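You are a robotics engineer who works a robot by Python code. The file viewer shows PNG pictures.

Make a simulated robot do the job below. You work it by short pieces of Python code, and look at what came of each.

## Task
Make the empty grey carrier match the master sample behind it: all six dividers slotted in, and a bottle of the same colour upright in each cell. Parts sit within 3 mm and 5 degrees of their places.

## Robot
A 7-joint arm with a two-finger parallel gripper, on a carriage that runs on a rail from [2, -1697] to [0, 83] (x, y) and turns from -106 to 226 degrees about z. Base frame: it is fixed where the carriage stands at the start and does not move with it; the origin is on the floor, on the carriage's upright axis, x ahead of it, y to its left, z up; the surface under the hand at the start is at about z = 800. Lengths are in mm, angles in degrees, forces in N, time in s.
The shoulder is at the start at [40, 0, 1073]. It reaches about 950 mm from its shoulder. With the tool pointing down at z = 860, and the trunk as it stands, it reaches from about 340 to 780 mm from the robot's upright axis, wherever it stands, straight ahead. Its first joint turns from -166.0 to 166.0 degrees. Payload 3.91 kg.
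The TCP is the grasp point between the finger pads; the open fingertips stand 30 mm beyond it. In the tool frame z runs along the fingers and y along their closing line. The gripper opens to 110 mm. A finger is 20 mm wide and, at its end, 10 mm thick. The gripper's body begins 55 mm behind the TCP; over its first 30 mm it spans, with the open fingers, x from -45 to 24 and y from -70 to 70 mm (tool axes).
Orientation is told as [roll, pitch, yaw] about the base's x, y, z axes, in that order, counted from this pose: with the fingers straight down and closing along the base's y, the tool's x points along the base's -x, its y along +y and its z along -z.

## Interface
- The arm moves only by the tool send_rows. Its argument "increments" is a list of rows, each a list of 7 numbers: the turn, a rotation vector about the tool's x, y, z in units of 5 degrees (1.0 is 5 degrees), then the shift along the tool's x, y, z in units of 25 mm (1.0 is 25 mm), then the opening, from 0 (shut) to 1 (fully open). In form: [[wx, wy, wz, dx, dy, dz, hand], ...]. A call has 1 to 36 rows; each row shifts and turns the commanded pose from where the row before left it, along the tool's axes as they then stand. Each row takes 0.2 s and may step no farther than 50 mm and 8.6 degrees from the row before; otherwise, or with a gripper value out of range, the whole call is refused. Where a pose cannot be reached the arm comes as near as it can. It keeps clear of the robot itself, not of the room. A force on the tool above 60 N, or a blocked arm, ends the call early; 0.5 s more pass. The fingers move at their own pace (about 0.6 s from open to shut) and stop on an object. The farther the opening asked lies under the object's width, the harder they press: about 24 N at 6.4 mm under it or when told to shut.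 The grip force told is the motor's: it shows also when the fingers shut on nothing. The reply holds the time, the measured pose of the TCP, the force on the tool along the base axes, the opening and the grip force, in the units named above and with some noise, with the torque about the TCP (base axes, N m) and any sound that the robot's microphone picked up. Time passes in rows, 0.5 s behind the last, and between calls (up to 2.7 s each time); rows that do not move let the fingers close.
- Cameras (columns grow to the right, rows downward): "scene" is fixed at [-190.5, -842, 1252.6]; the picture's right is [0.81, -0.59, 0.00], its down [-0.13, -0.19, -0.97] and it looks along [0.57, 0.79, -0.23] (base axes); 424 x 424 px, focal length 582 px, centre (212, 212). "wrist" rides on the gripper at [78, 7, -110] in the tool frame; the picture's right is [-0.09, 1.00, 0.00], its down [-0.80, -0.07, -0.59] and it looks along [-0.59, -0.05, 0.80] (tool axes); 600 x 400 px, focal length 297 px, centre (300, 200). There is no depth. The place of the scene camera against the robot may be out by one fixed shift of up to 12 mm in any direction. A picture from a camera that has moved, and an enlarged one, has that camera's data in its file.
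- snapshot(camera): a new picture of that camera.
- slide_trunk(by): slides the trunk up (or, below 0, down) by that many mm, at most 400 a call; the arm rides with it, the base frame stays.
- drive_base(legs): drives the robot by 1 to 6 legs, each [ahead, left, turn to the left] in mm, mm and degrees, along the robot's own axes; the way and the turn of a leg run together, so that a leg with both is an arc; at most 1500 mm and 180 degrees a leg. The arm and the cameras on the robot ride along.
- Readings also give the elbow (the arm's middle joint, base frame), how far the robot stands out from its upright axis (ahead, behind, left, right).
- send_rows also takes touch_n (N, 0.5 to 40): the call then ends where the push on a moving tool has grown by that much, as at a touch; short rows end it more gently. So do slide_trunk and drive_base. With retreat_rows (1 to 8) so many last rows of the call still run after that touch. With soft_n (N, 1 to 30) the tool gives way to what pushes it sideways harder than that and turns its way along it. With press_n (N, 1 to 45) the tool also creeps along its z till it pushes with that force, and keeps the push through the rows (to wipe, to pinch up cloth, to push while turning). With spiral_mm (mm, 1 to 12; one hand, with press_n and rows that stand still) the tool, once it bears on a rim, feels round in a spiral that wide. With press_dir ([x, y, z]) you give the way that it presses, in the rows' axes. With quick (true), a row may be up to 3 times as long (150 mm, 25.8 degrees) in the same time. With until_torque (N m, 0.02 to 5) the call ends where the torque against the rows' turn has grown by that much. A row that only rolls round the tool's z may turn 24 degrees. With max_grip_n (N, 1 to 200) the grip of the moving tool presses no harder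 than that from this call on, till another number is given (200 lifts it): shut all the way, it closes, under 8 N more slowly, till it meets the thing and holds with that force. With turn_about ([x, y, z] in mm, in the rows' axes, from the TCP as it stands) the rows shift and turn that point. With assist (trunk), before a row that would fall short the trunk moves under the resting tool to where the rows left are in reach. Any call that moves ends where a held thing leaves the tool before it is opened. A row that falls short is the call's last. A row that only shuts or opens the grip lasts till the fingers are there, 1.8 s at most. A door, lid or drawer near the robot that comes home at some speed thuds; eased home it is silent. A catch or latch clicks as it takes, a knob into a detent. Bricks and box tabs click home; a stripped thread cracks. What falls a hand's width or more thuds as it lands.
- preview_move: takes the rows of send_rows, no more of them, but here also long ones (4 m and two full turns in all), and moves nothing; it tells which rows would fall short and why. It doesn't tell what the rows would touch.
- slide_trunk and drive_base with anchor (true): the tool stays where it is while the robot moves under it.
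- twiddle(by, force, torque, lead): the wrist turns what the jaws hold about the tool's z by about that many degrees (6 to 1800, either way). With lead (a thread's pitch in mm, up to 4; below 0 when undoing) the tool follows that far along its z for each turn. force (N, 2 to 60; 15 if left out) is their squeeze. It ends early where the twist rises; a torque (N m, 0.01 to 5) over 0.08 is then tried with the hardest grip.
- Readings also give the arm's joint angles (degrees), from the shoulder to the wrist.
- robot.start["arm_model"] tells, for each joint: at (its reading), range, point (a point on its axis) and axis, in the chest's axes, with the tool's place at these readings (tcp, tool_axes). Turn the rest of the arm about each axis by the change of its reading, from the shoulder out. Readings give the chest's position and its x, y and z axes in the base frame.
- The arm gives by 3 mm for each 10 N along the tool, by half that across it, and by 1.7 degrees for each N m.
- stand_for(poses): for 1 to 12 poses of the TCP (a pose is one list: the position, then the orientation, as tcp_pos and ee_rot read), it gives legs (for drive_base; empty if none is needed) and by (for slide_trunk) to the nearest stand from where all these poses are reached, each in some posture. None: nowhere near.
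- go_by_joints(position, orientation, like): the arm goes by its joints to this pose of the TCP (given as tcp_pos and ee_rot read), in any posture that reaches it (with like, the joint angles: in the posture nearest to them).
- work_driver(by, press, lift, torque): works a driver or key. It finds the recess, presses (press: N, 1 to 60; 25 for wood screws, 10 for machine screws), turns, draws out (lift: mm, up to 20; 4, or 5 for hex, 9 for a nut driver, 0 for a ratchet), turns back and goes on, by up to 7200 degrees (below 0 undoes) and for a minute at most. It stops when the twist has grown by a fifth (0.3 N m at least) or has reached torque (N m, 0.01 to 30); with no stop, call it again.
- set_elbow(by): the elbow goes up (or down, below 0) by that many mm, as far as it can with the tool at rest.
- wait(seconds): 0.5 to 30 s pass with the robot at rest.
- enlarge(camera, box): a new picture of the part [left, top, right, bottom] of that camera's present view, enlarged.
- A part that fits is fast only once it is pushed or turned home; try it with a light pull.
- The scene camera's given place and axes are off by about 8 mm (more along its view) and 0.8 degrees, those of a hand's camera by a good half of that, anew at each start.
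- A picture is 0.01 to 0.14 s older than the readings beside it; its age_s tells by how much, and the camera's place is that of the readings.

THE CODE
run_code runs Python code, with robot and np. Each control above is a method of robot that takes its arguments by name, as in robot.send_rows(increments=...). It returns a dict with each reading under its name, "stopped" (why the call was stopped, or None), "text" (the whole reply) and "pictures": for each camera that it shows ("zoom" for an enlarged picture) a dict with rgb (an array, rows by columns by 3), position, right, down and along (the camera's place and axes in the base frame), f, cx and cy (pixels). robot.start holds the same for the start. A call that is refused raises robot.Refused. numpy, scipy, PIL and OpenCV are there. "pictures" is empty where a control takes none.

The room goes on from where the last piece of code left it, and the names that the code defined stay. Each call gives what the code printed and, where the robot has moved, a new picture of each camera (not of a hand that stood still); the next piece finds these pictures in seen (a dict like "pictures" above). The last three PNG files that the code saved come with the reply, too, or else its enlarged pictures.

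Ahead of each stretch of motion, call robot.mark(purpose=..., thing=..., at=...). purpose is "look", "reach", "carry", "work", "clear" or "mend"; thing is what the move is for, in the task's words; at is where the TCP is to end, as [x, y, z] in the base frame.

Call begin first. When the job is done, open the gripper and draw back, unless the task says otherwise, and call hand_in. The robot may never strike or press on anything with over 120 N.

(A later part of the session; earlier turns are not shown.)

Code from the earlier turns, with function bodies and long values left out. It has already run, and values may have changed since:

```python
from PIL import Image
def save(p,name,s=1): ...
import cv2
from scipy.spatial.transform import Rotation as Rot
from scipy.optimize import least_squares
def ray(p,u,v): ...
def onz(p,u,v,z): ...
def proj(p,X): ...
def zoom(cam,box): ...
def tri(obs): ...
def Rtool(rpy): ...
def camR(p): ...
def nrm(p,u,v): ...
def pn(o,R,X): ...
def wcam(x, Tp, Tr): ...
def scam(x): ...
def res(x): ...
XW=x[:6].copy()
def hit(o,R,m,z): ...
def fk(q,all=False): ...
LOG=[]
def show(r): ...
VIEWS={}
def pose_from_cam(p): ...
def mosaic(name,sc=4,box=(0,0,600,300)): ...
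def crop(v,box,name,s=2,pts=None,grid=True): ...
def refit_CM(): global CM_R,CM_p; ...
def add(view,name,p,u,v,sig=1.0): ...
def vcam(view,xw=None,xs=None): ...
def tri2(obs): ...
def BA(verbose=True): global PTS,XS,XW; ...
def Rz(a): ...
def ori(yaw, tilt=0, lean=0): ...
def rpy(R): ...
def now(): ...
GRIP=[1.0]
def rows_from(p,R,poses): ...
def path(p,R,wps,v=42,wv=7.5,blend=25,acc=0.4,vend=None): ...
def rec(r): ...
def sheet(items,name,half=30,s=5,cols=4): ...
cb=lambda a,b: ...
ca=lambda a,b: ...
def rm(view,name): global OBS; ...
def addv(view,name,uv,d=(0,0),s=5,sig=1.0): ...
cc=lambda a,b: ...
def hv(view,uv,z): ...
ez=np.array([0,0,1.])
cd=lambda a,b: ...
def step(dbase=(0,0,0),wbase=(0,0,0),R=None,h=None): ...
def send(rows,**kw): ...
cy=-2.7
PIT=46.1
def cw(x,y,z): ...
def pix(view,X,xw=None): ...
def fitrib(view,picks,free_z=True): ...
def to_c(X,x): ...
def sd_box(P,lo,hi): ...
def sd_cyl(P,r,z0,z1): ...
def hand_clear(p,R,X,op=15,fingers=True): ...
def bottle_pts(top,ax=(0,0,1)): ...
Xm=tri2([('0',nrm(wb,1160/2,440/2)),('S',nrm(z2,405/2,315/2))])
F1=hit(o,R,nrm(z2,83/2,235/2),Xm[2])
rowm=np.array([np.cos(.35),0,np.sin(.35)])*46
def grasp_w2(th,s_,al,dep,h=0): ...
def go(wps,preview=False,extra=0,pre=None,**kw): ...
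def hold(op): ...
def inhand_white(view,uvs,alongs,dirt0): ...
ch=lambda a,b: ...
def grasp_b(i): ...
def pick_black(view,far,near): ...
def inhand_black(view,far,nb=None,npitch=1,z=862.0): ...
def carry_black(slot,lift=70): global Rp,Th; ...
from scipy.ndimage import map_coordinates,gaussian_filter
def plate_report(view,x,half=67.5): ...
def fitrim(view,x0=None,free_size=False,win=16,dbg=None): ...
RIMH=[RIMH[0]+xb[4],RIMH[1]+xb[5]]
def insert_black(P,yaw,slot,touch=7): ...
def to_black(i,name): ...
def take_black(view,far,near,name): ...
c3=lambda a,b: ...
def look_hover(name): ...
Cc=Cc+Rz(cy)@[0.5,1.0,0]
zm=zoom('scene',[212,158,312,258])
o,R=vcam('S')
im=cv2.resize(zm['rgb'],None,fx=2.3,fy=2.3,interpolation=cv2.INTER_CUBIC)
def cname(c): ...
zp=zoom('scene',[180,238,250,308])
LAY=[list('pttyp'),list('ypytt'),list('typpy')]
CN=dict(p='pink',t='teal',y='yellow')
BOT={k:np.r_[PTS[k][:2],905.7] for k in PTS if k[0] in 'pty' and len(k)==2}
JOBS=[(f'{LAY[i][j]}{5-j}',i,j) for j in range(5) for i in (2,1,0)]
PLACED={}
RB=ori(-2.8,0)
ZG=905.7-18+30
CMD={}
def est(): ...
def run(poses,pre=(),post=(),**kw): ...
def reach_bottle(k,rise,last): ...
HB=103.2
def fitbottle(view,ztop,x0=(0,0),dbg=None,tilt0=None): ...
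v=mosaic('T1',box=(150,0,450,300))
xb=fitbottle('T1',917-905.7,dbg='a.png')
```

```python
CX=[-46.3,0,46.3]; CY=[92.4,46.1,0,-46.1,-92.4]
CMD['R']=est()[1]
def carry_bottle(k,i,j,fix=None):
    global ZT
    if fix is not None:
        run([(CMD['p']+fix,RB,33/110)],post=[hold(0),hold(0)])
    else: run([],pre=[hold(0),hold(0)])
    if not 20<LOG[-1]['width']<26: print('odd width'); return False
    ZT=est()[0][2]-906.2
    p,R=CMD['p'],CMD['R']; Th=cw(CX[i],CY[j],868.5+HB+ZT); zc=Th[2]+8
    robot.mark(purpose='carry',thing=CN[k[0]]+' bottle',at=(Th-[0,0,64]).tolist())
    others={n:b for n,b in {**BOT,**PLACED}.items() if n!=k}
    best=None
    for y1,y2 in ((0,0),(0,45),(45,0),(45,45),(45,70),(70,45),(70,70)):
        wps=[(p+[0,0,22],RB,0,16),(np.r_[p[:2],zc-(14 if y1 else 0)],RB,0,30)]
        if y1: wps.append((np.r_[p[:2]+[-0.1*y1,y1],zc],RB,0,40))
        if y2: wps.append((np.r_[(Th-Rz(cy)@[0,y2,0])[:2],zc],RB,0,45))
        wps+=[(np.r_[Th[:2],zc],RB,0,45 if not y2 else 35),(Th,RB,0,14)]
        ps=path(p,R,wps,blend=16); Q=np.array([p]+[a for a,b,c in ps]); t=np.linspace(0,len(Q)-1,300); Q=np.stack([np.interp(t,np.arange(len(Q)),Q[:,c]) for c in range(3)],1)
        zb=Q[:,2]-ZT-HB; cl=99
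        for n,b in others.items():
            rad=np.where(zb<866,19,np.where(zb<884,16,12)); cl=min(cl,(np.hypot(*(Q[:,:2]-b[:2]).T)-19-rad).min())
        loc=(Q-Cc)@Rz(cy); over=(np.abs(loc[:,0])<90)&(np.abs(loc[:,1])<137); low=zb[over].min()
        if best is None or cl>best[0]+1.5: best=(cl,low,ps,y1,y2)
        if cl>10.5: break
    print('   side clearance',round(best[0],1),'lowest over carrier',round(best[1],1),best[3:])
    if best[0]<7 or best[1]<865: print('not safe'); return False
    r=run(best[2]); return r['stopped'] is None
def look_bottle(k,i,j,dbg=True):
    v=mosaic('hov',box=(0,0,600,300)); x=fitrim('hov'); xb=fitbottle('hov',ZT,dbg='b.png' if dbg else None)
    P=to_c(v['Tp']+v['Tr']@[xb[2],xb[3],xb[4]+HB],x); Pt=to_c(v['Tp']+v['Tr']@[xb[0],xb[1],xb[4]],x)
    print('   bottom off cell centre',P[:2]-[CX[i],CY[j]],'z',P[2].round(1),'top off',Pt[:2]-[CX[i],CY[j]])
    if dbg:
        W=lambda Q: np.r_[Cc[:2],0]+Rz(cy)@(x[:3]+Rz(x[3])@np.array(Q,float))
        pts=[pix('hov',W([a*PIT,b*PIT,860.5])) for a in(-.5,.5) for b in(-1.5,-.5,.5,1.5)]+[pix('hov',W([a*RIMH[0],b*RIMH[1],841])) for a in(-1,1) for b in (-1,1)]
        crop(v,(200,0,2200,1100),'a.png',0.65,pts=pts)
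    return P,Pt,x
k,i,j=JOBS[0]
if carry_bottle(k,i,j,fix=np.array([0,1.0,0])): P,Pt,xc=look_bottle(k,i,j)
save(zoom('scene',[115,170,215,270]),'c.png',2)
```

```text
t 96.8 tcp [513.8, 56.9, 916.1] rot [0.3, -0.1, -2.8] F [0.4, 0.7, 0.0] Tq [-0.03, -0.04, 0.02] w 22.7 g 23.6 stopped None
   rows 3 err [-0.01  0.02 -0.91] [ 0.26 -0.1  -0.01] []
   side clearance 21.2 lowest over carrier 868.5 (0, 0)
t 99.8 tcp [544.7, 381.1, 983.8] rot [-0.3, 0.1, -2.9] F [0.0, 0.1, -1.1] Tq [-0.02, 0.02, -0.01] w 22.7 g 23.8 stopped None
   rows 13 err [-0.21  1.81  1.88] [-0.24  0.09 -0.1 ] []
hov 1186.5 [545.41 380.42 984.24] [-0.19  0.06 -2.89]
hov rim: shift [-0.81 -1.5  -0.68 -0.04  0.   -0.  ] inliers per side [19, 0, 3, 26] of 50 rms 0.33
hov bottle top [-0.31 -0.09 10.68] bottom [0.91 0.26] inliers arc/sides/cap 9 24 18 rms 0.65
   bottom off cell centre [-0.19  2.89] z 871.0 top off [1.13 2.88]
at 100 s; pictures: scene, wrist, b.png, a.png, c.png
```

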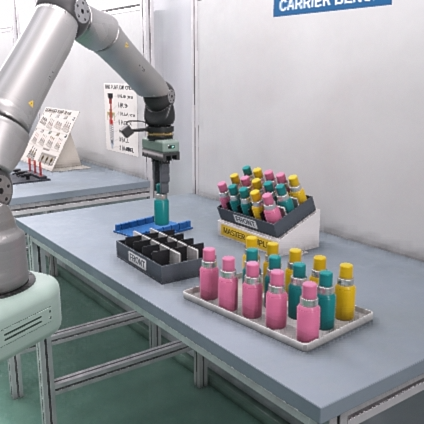

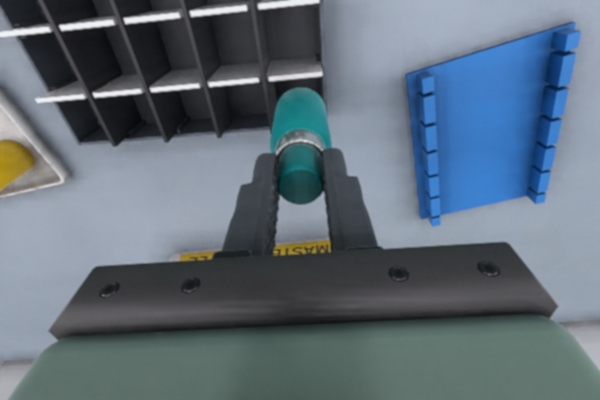

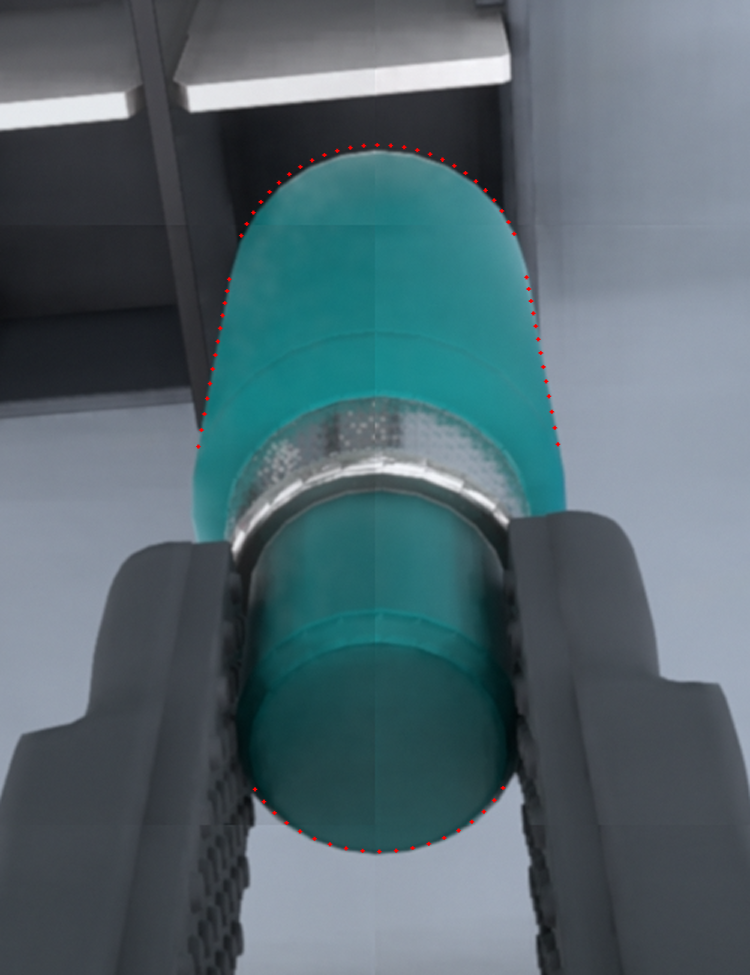

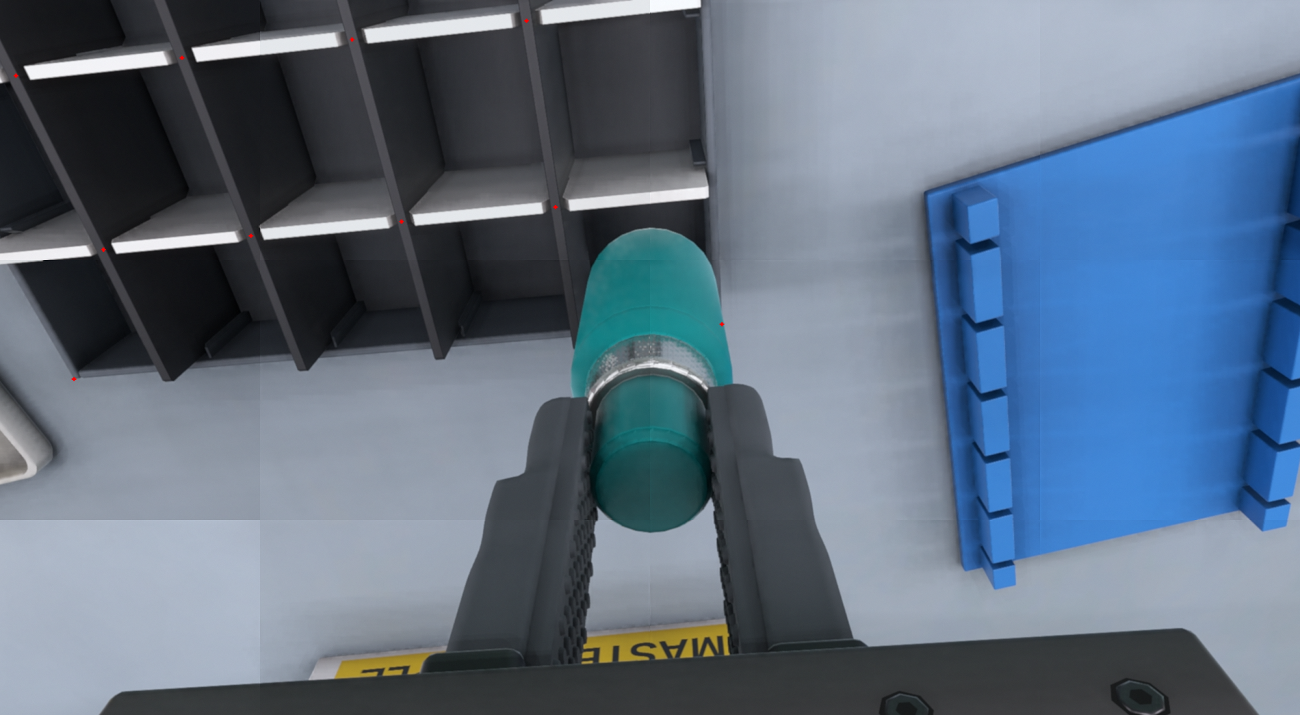

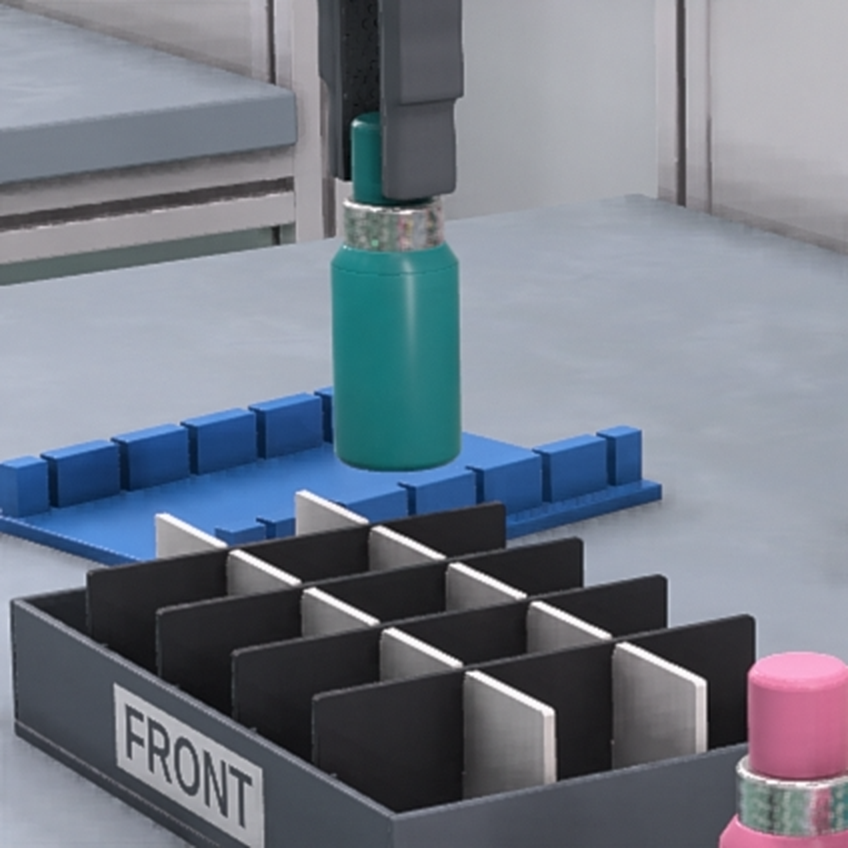

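```python
ZD=860.5
def fitgrid(view,x0=None):
    v=VIEWS[view]; rgb=v['rgb'].astype(np.float32); g=np.log(cv2.GaussianBlur(rgb.mean(2),(0,0),1.0)+10)
    sat=(rgb.max(2)-rgb.min(2))/(rgb.max(2)+25)
    P=[];N=[];K_=[]
    for a in(-.5,.5):
        for j in range(5):
            for t in np.linspace(-15,15,7): P.append([a*PIT,(2-j)*PIT+t,ZD]);N.append([1,0,0]);K_.append(0)
    for b in(-1.5,-.5,.5,1.5):
        for i in range(3):
            for t in np.linspace(-16,16,7): P.append([(i-1)*PIT+t,b*PIT,ZD]);N.append([0,1,0]);K_.append(1)
    P=np.array(P);N=np.array(N,float);K_=np.array(K_)
    W=lambda x,P: np.r_[Cc[:2],0]+(x[:3]+P@Rz(x[3]).T)@Rz(cy).T
    x=np.zeros(4) if x0 is None else np.array(x0[:4])
    smp=lambda im,u: map_coordinates(im,[u[...,1]-.5,u[...,0]-.5],order=1,mode='nearest')
    for w in(4,1.5,.9):
        ss=np.arange(-w,w+.01,.05); X=W(x,P); Nw=N@Rz(cy+x[3]).T
        at=lambda d: pix(view,X[:,None]+(ss[None,:,None]+d)*Nw[:,None])
        rise=smp(g,at(-1.1))-smp(g,at(-1.9)); fall=smp(g,at(1.1))-smp(g,at(1.9))
        sc=np.where(np.minimum(rise,fall)>.03,np.sqrt(np.abs(rise*fall)),0)*(smp(sat,at(0))<.16)*(smp(sat,at(-2.2))<.2)*(smp(sat,at(2.2))<.2)
        from scipy.ndimage import gaussian_filter1d
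        sc=gaussian_filter1d(sc,4,axis=1); k=sc.argmax(1); u=pix(view,X); m=at(0)[np.arange(len(k)),k]
        t=pix(view,X+np.cross(Nw,ez))-u; n=np.c_[t[:,1],-t[:,0]]; n/=np.linalg.norm(n,axis=1)[:,None]
        ok=(sc.max(1)>.05)&(u[:,0]>20)&(u[:,0]<2380)&(u[:,1]>20)&(u[:,1]<1062-(u[:,0]-400)*.056-25)&~((np.abs(u[:,0]-1200)<190)&(u[:,1]>580))
        f=lambda y: np.r_[((pix(view,W(y,P))-m)*n).sum(1)[ok],y[2]*2,y[3]*8,y[:2]*.05]
        S=least_squares(f,x,loss='soft_l1' if w==4 else 'cauchy',f_scale=1.5); x=S.x
    rr=S.fun[:-4]; inl=np.abs(rr)<3.5
    print(view,'grid: shift',x,'inliers white/black',(inl&(K_[ok]==0)).sum(),(inl&(K_[ok]==1)).sum(),'of',ok.sum(),'rms',np.sqrt((rr[inl]**2).mean()).round(2))
    return x,(inl&(K_[ok]==0)).sum(),(inl&(K_[ok]==1)).sum()
fitgrid('R'); fitrim('R'); fitgrid('hov')
import inspect
def fitbottle(view,ztop,x0=(0,0),dbg=None):
    v=VIEWS[view]; o,R=wcam(XW,np.zeros(3),np.eye(3)); px=lambda X: pn(o,R,X)*v['f']+[v['cx'],v['cy']]
    sub=v['rgb'][200:950,950:1450].astype(np.float32); sub=cv2.GaussianBlur(sub,(0,0),1.0)
    chrom=(sub+8)/(sub+8).sum(2,keepdims=True)-1/3; lum=np.log(sub.mean(2)+20)
    sm=lambda im,u: map_coordinates(im,[u[...,1]-200.5,u[...,0]-950.5],order=1,mode='nearest')
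    samp=lambda u: np.stack([sm(chrom[...,c],u) for c in range(3)],-1)
    def model(x):
        top=np.array([x[0],x[1],x[4]]); bot=np.array([x[2],x[3],x[4]+HB]); P=[];N=[]
        c=lambda d: top+(bot-top)*d/HB
        vv=(o-top)[:2]; a0=np.arctan2(vv[1],vv[0]); D_=np.linalg.norm(vv)
        def addp(d,r_,a): n=np.array([np.cos(a),np.sin(a),0]); P.append(c(d)+r_*n); N.append(n)
        for a in np.linspace(-65,65,27): addp(HB-2.2,18.8,a0+np.radians(a))
        for d in np.linspace(48,96,13):
            for sg in(1,-1): addp(d,18.9,a0+sg*np.arccos(19/D_))
        for a in np.linspace(125,235,19): addp(0.8,11.6,a0+np.radians(a))
        return np.array(P),np.array(N),c
    x=np.array([x0[0],x0[1],x0[0],x0[1],ztop],float)
    for w in (24,10,6):
        P,N,c=model(x); u=px(P); n=px(P+N)-u
        for i in range(27,53):
            t=px(P[i]+[0,0,1])-u[i]; m_=np.array([t[1],-t[0]]); n[i]=m_*np.sign(m_@n[i])
        n/=np.linalg.norm(n,axis=1)[:,None]
        col=samp(px(c(70)+[19,0,0])[None])[0]; k0=np.linalg.norm(col); col/=k0
        ss=np.arange(-w-2,w+2.01,.25); U=u[:,None]+ss[None,:,None]*n[:,None]; pr=samp(U)@col/k0; lm=sm(lum,U)
        gr=pr[:,:-16]-pr[:,16:]+(.8*np.abs(lm[:,:-16]-lm[:,16:]) if w<20 else 0); k=gr.argmax(1); s_=ss[8:-8][k]; ok=(gr.max(1)>.22)&(np.abs(s_)<w); m=u+s_[:,None]*n
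        f=lambda y: np.r_[((px(model(y)[0])-m)*n).sum(1)[ok],(y[4]-ztop)/.6,(y[0]-y[2])/2,(y[1]-y[3])/2]
        S=least_squares(f,x,loss='soft_l1' if w>20 else 'cauchy',f_scale=1.); x=S.x
    rr=np.full(len(ok),9.);rr[ok]=S.fun[:-3]; inl=np.abs(rr)<2
    print(view,'bottle top',x[[0,1,4]],'bottom',x[2:4],'inliers arc/sides/cap',inl[:27].sum(),inl[27:53].sum(),inl[53:].sum(),'rms',np.sqrt((rr[inl]**2).mean()).round(2))
    if dbg: crop(v,(950,250,1450,900),dbg,1.2,pts=px(model(x)[0]))
    return x,inl[:27].sum()
fitbottle('T1',10.5)
def look_bottle(k,i,j,dbg=True,new=True):
    v=mosaic('hov',box=(0,0,600,300)) if new else VIEWS['hov']
    x,nw,nb=fitgrid('hov'); xb,na=fitbottle('hov',ZT,dbg='b.png' if dbg else None)
    P=to_c(v['Tp']+v['Tr']@[xb[2],xb[3],xb[4]+HB],x); Pt=to_c(v['Tp']+v['Tr']@[xb[0],xb[1],xb[4]],x)
    print('   bottom off cell centre',P[:2]-[CX[i],CY[j]],'z',P[2].round(1),'top off',Pt[:2]-[CX[i],CY[j]])
    W=lambda Q: np.r_[Cc[:2],0]+Rz(cy)@(x[:3]+Rz(x[3])@np.array(Q,float))
    pts=[pix('hov',W([a*PIT,b*PIT,860.5])) for a in(-.5,.5) for b in(-1.5,-.5,.5,1.5)]+[pix('hov',W([a*RIMH[0],b*RIMH[1],841])) for a in(-1,1) for b in (-1,1)]
    crop(v,(200,0,2200,1100),'a.png',0.65,pts=pts)
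    return P,Pt,x,(nw>=8 and nb>=8 and na>=10)
P,Pt,xc,good=look_bottle(k,i,j,new=False)
```

```text
R grid: shift [-0.83 -1.01  0.47 -0.2 ] inliers white/black 59 56 of 117 rms 0.61
R rim: shift [-0.7  -0.73 -0.22 -0.18 -0.04  0.  ] inliers per side [35, 58, 37, 8] of 140 rms 0.41
hov grid: shift [-1.2  -1.12  0.78 -0.01] inliers white/black 64 50 of 114 rms 0.86
T1 bottle top [0.66 1.09 9.26] bottom [0.92 1.26] inliers arc/sides/cap 27 26 19 rms 0.69
hov grid: shift [-1.2  -1.12  0.78 -0.01] inliers white/black 64 50 of 114 rms 0.86
hov bottle top [ 1.09 -0.03  8.78] bottom [1.07 0.35] inliers arc/sides/cap 27 26 19 rms 0.63
   bottom off cell centre [0.06 2.59] z 871.5 top off [0.15 2.55]
at 100 s; pictures: b.png, a.png
```

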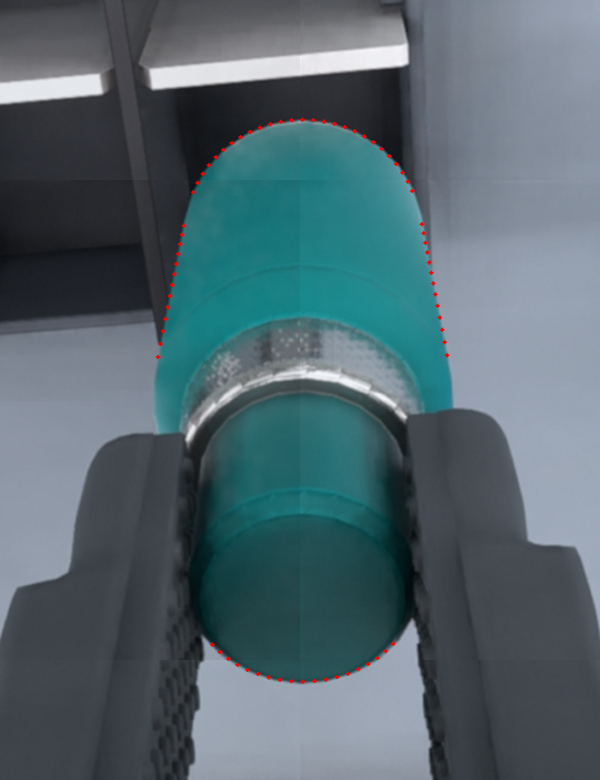

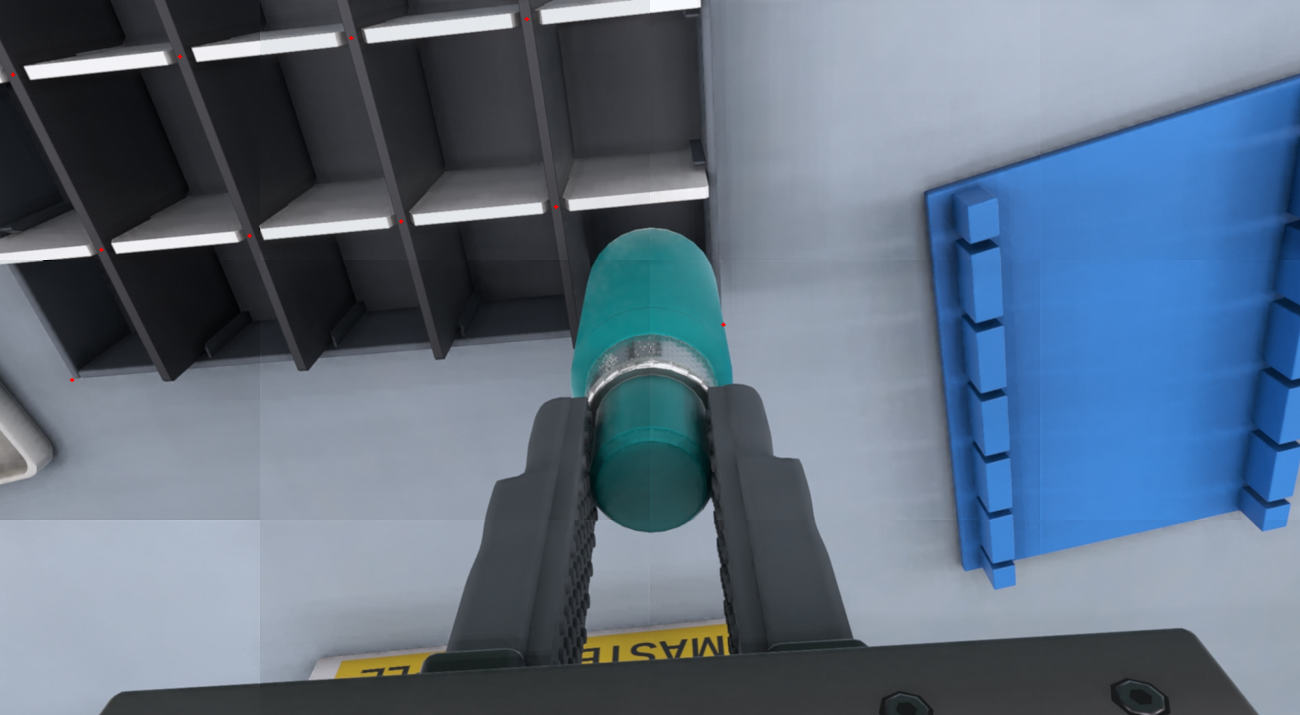

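```python
def lower_bottle(k,i,j,P):
    e=est()[0]-CMD['p']; d=Rz(cy)@np.r_[np.array([CX[i],CY[j]])-P[:2],0]; d[:2]+=0.25*np.clip(e[:2],-2,2)
    p=CMD['p']+d; z0=est()[0][2]; need=z0-(804.0+HB+ZT); tot=need+3
    dz=[2,4]+[5]*int((tot-13)//5); rest=tot-sum(dz); dz+=[rest*.42,rest*.3,rest*.28]
    r=run([(p-[0,0,s_],RB,0) for s_ in np.cumsum(dz)],touch_n=5)
    q=est()[0]; print('   went down',round(z0-q[2],1),'of',round(need,1))
    ok=abs(z0-q[2]-need)<3.5
    if ok: PLACED[k]=cw(CX[i],CY[j],907.5); BOT.pop(k,None)
    return ok
P[0]+=0.3
print(lower_bottle(k,i,j,P))
v=mosaic('dn',box=(0,0,600,300)); x=fitgrid('dn')[0]; xb=fitbottle('dn',ZT)[0]
print(to_c(v['Tp']+v['Tr']@[xb[2],xb[3],xb[4]+HB],x)-[CX[i],CY[j],0]); crop(v,(600,0,1800,1000),'a.png',0.8)
save(zoom('scene',[115,185,215,285]),'c.png',2)
```

```text
t 103.6 tcp [544.4, 377.7, 917.1] rot [-0.3, 0.1, -2.9] F [0.3, 0.3, 1.0] Tq [-0.01, -0.01, 0.03] w 22.7 g 24.5 stopped stopped in row 16: the force on the tool changed by as much as was asked; the commanded pose now lies on the row's line, as far along as the tool got
   rows 16 err [0.06 0.06 0.  ] [-0.23  0.09 -0.07] []
   went down 66.7 of 66.4
True
dn 1186.5 [545.12 376.61 917.64] [-0.18  0.06 -2.84]
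dn grid: shift [-1.73 -1.62  1.19  0.02] inliers white/black 52 37 of 94 rms 0.97
dn bottle top [-0.11 -0.06 10.38] bottom [2.51 0.94] inliers arc/sides/cap 3 17 19 rms 0.73
[ -0.9   -0.14 802.86]
at 104 s; pictures: scene, wrist, a.png, c.png
```

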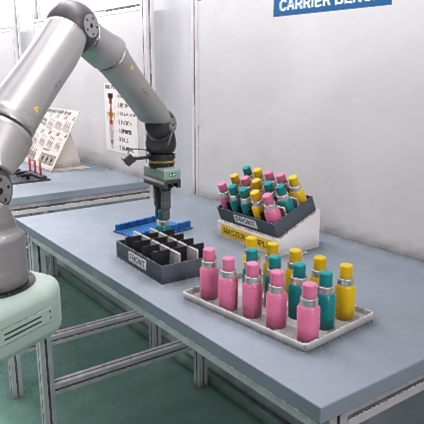

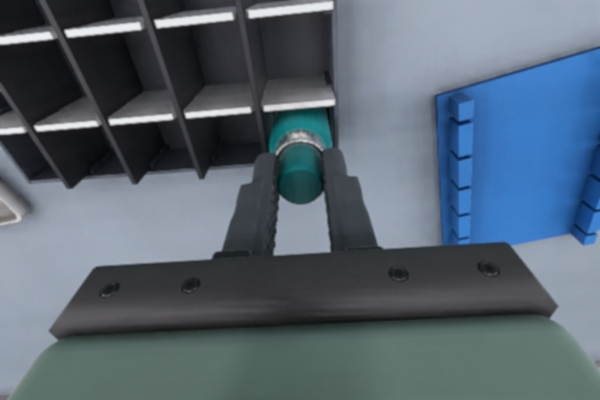

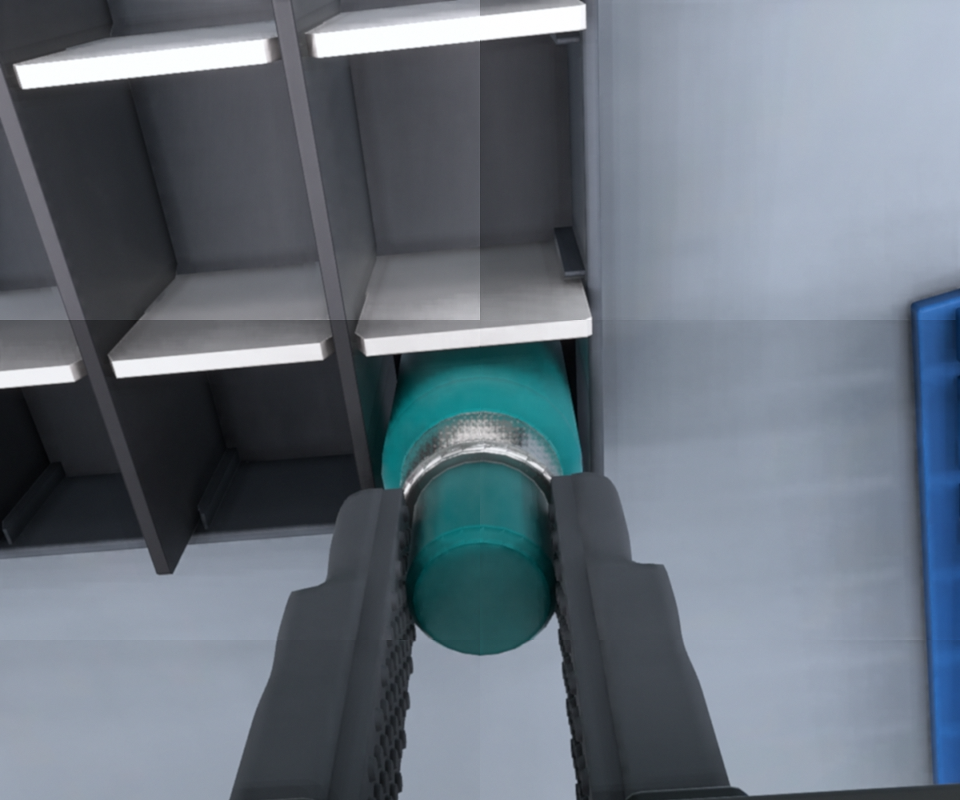

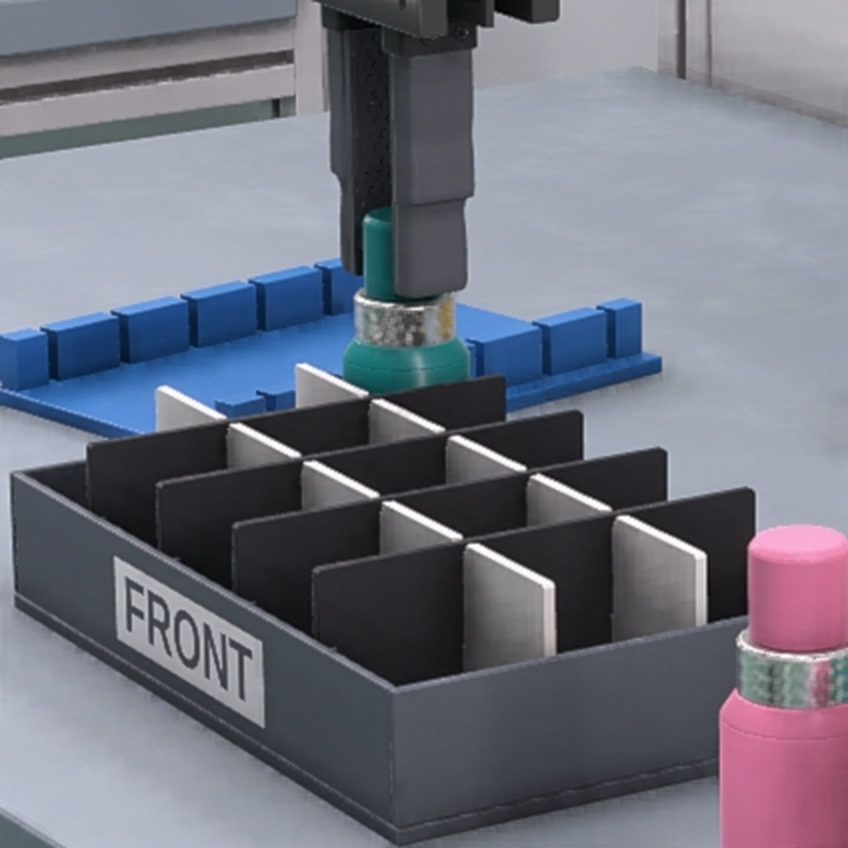

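```python
Cc=Cc+Rz(cy)@[-1.0,-1.1,0]
def cycle(n):
    global P,Pt,xc
    k,i,j=JOBS[n]; print('==',k,'->',i,j)
    r=reach_bottle(k,32,'bottle just set in its cell')
    if r['stopped']: return False
    mosaic('gr',box=(150,0,450,300)); xb,na=fitbottle('gr',est()[0][2]-906.5)
    if np.abs(xb[:2]).max()>4.5 or na<8: print('check grasp'); crop(VIEWS['gr'],(600,0,1800,1000),'a.png',0.8); return False
    fix=RB@[xb[0]*.7,xb[1]*.8,0] if abs(xb[1])>1.5 or abs(xb[0])>2.5 else None
    if not carry_bottle(k,i,j,fix): return False
    P,Pt,xc,good=look_bottle(k,i,j,dbg=False)
    if not good or np.abs(P[:2]-[CX[i],CY[j]]).max()>5 or np.abs(P[:2]-Pt[:2]).max()>2.5: print('check hover'); return False
    P[0]+=0.2
    ok=lower_bottle(k,i,j,P)
    if ok:
        v=mosaic('dn',box=(0,0,600,300)); x=fitgrid('dn')[0]
        print('   final off centre',to_c(v['Tp']+v['Tr']@HBOT[0],x)[:2]-[CX[i],CY[j]])
    return ok
HBOT=[None]
_fb=fitbottle
def fitbottle(view,ztop,**kw):
    x,na=_fb(view,ztop,**kw); HBOT[0]=np.array([x[2]-.3,x[3],x[4]+HB]); return x,na
print(cycle(1)); save(zoom('scene',[115,185,215,285]),'c.png',2)
```

```text
== y5 -> 1 0
t 104.2 tcp [544.3, 377.7, 917.1] rot [-0.2, 0.1, -2.8] F [0.1, 0.9, 0.7] Tq [-0.03, 0.01, -0.02] w 32.8 g 0.1 stopped None
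   rows 1 err [-0.05  0.05 -0.  ] [-0.14  0.07 -0.  ] []
   clearance 3.7
t 107.3 tcp [573.0, 60.3, 916.6] rot [0.1, -0.2, -2.8] F [0.1, -0.3, 0.2] Tq [0.03, 0.01, 0.0] w 36.6 g 0.1 stopped None
   rows 13 err [-0.06 -2.14 -0.86] [ 0.1  -0.18  0.  ] []
gr 1186.5 [573.76  60.23 917.09] [ 0.12 -0.15 -2.79]
gr bottle top [0.93 1.62 8.7 ] bottom [0.47 1.55] inliers arc/sides/cap 27 26 19 rms 0.57
t 108.2 tcp [572.1, 60.8, 916.9] rot [0.1, -0.2, -2.8] F [0.0, 1.6, -0.2] Tq [-0.03, 0.02, 0.04] w 22.6 g 24.2 stopped None
   rows 3 err [-0.7  -1.74 -1.27] [ 0.11 -0.19 -0.04] []
   side clearance 10.8 lowest over carrier 868.5 (0, 0)
t 111.2 tcp [498.1, 382.4, 984.9] rot [0.3, 0.2, -2.7] F [-0.2, 0.0, -1.6] Tq [0.0, 0.0, 0.01] w 22.6 g 24.4 stopped None
   rows 13 err [0.1  2.75 2.72] [0.28 0.2  0.04] []
hov 1186.5 [498.04 383.26 984.06] [ 0.25  0.23 -2.82]
hov grid: shift [-0.59  0.41  1.   -0.01] inliers white/black 63 58 of 121 rms 0.95
hov bottle top [1.19 0.03 7.18] bottom [0.55 0.75] inliers arc/sides/cap 27 26 19 rms 0.54
   bottom off cell centre [-0.49  4.  ] z 872.7 top off [-0.72  2.83]
t 115.0 tcp [499.0, 377.7, 917.6] rot [0.3, 0.1, -2.7] F [0.6, -0.2, -0.3] Tq [0.0, -0.04, 0.01] w 22.6 g 24.0 stopped stopped in row 16: the force on the tool changed by as much as was asked; the commanded pose now lies on the row's line, as far along as the tool got
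   rows 16 err [ 0.73 -0.15  0.  ] [0.34 0.09 0.02] []
   went down 66.6 of 67.2
dn 1186.5 [498.67 376.25 918.1 ] [ 0.37  0.11 -2.85]
dn grid: shift [-1.68 -0.39  2.1  -0.1 ] inliers white/black 51 39 of 97 rms 0.61
   final off centre [ 1.95 -1.93]
True
at 115 s; pictures: scene, wrist, a.png, c.png
```

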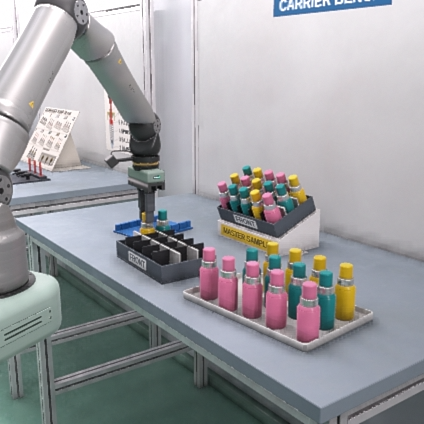

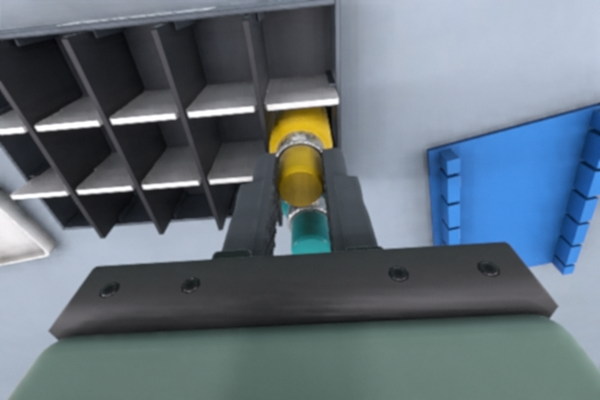

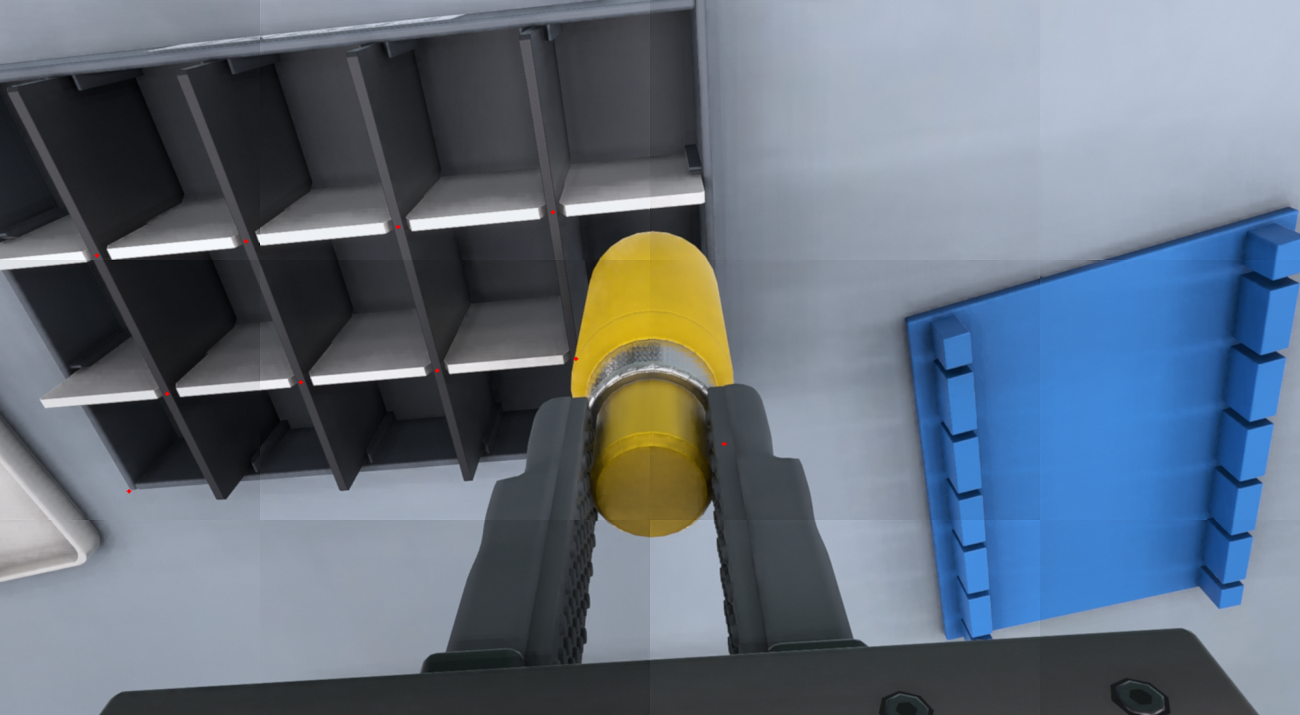

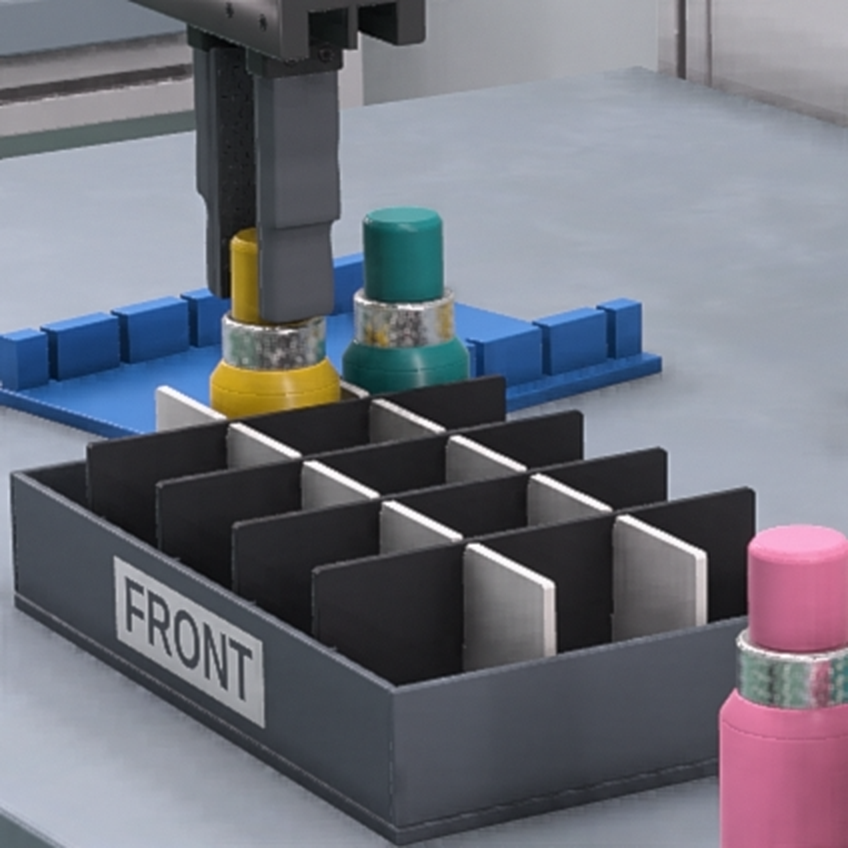

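```python
v=VIEWS['dn']; x=fitgrid('dn')[0]
W=lambda Q: np.r_[Cc[:2],0]+Rz(cy)@(x[:3]+Rz(x[3])@np.array(Q,float))
pts=[pix('dn',W([a*PIT+s_,y,860.5])) for a in(-.5,.5) for s_ in(-1.5,1.5) for y in np.arange(-20,115,8)]+[pix('dn',W([xx,69.15+s_,860.5])) for s_ in(-1.5,1.5) for xx in np.arange(-64,65,8)]
pts+=[pix('dn',W([xx,RIMH[1],841])) for xx in np.arange(-64,65,8)]
# shoulder circle and collar circle of a perfectly centred bottle
for rr,zz_ in((19,804.3+60.5),(15,804.3+79.5),(11.6,804.3+102.4)): pts+=[pix('dn',W([CX[1]+rr*np.cos(a),CY[0]+rr*np.sin(a),zz_])) for a in np.radians(np.arange(0,360,15))]
crop(v,(750,0,1450,950),'a.png',1.5,pts=pts)
crop(VIEWS['gr'],(950,250,1450,900),'b.png',1.5)
```

```text
dn grid: shift [-1.68 -0.39  2.1  -0.1 ] inliers white/black 51 39 of 97 rms 0.61
at 115 s; pictures: a.png, b.png
```

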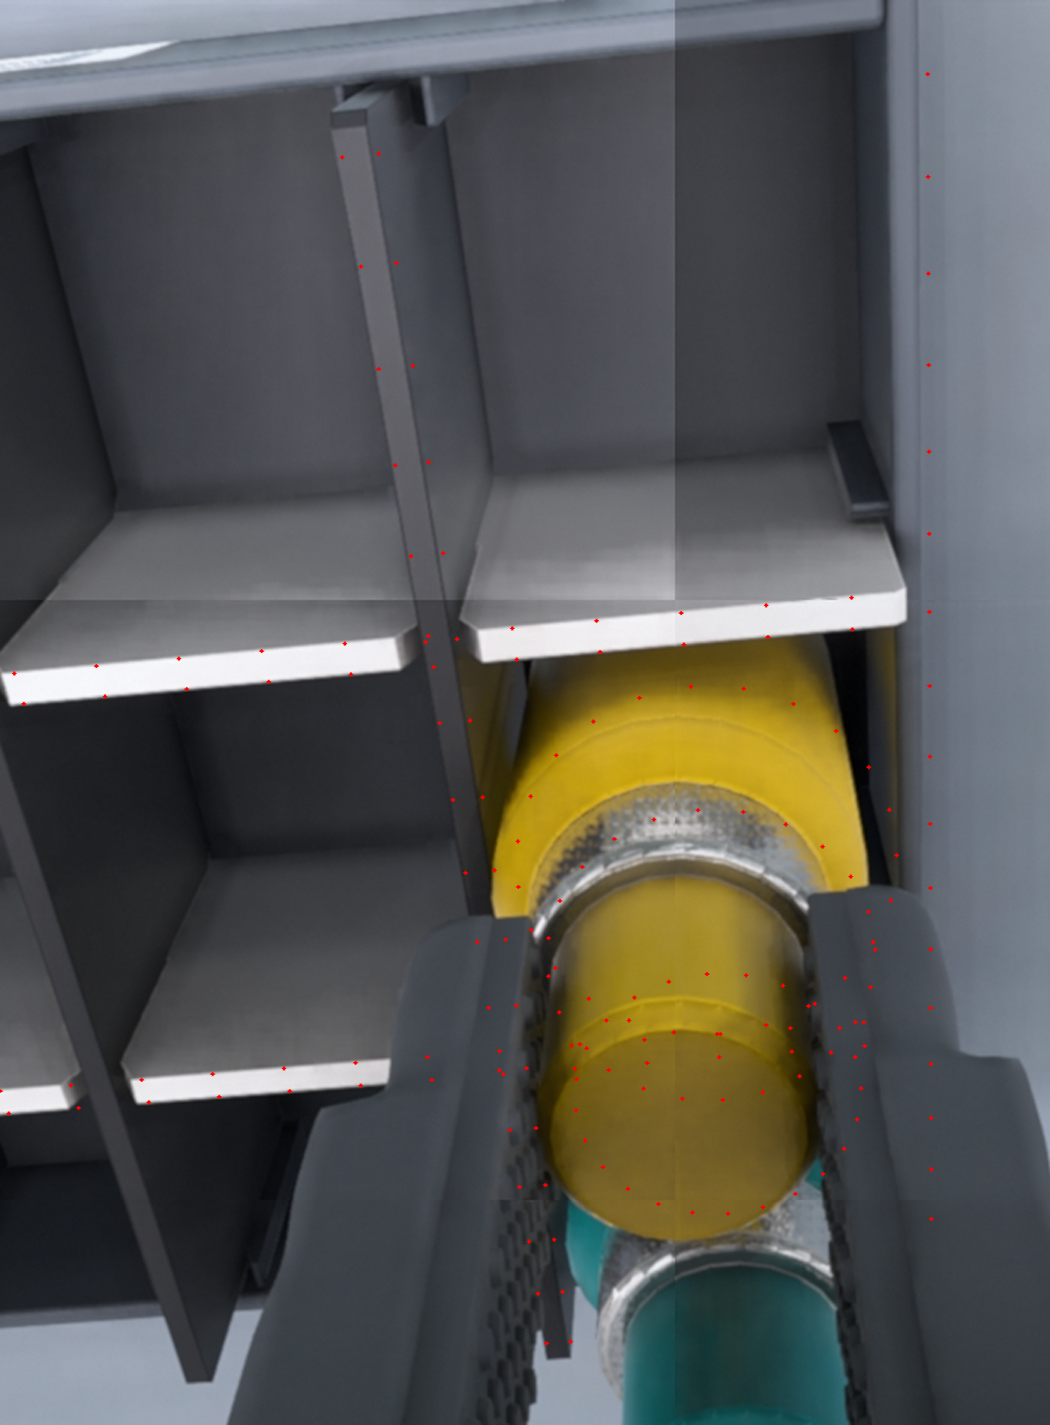

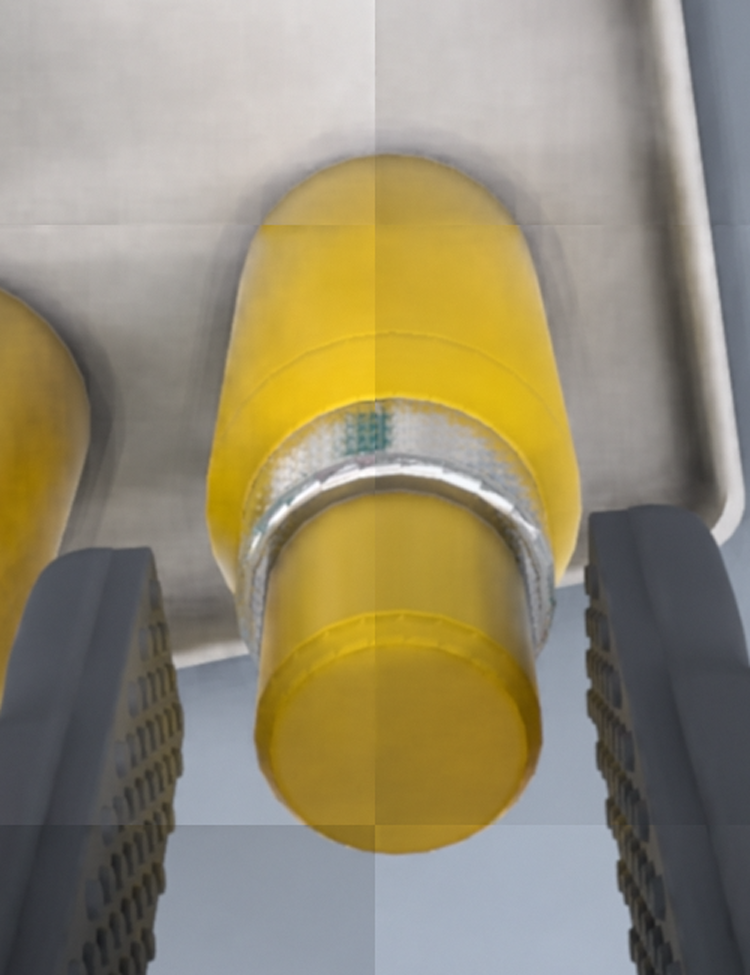

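```python
robot.mark(purpose='carry',thing='yellow bottle',at=(CMD['p']+Rz(cy)@[-2,1.6,0]).tolist())
p=CMD['p']+Rz(cy)@[-1.9,1.5,0]
r=run([(CMD['p']*.6+p*.4+[0,0,1.5],RB,0),(p+[0,0,1.5],RB,0),(p+[0,0,.5],RB,0),(p-[0,0,.5],RB,0),(p-[0,0,1.5],RB,0),(p-[0,0,2.5],RB,0)],touch_n=5)
def overlay(view,i,j,x,name):
    W=lambda Q: np.r_[Cc[:2],0]+Rz(cy)@(x[:3]+Rz(x[3])@np.array(Q,float))
    pts=[pix(view,W([a*PIT+s_,y,ZD])) for a in(-.5,.5) for s_ in(-1.5,1.5) for y in np.arange(-112,115,8)]+[pix(view,W([xx,b*PIT+s_,ZD])) for b in(-1.5,-.5,.5,1.5) for s_ in(-1.5,1.5) for xx in np.arange(-64,65,8)]
    for rr,zz_ in((19,804.3+60.5),(11.6,804.3+102.4)): pts+=[pix(view,W([CX[i]+rr*np.cos(a),CY[j]+rr*np.sin(a),zz_])) for a in np.radians(np.arange(0,360,15))]
    crop(VIEWS[view],(750,0,1650,950),name,1.1,pts=pts)
v=mosaic('dn',box=(0,0,600,300)); x=fitgrid('dn')[0]; print(to_c(v['Tp']+v['Tr']@HBOT[0],x)[:2]-[CX[1],CY[0]]); overlay('dn',1,0,x,'a.png')
```

```text
t 117.0 tcp [497.0, 378.6, 917.8] rot [0.3, 0.2, -2.7] F [-0.2, -0.7, -0.5] Tq [0.01, -0.05, -0.02] w 22.6 g 24.2 stopped stopped in row 6: the force on the tool changed by as much as was asked; the commanded pose now lies on the row's line, as far along as the tool got
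   rows 6 err [1.19 0.43 0.  ] [ 0.35  0.15 -0.01] []
dn 1186.5 [498.23 379.61 917.28] [ 0.39  0.13 -2.91]
dn grid: shift [ 0.01  1.21  0.84 -0.17] inliers white/black 51 42 of 96 rms 0.9
[-0.49 -0.15]
at 117 s; pictures: scene, wrist, a.png
```

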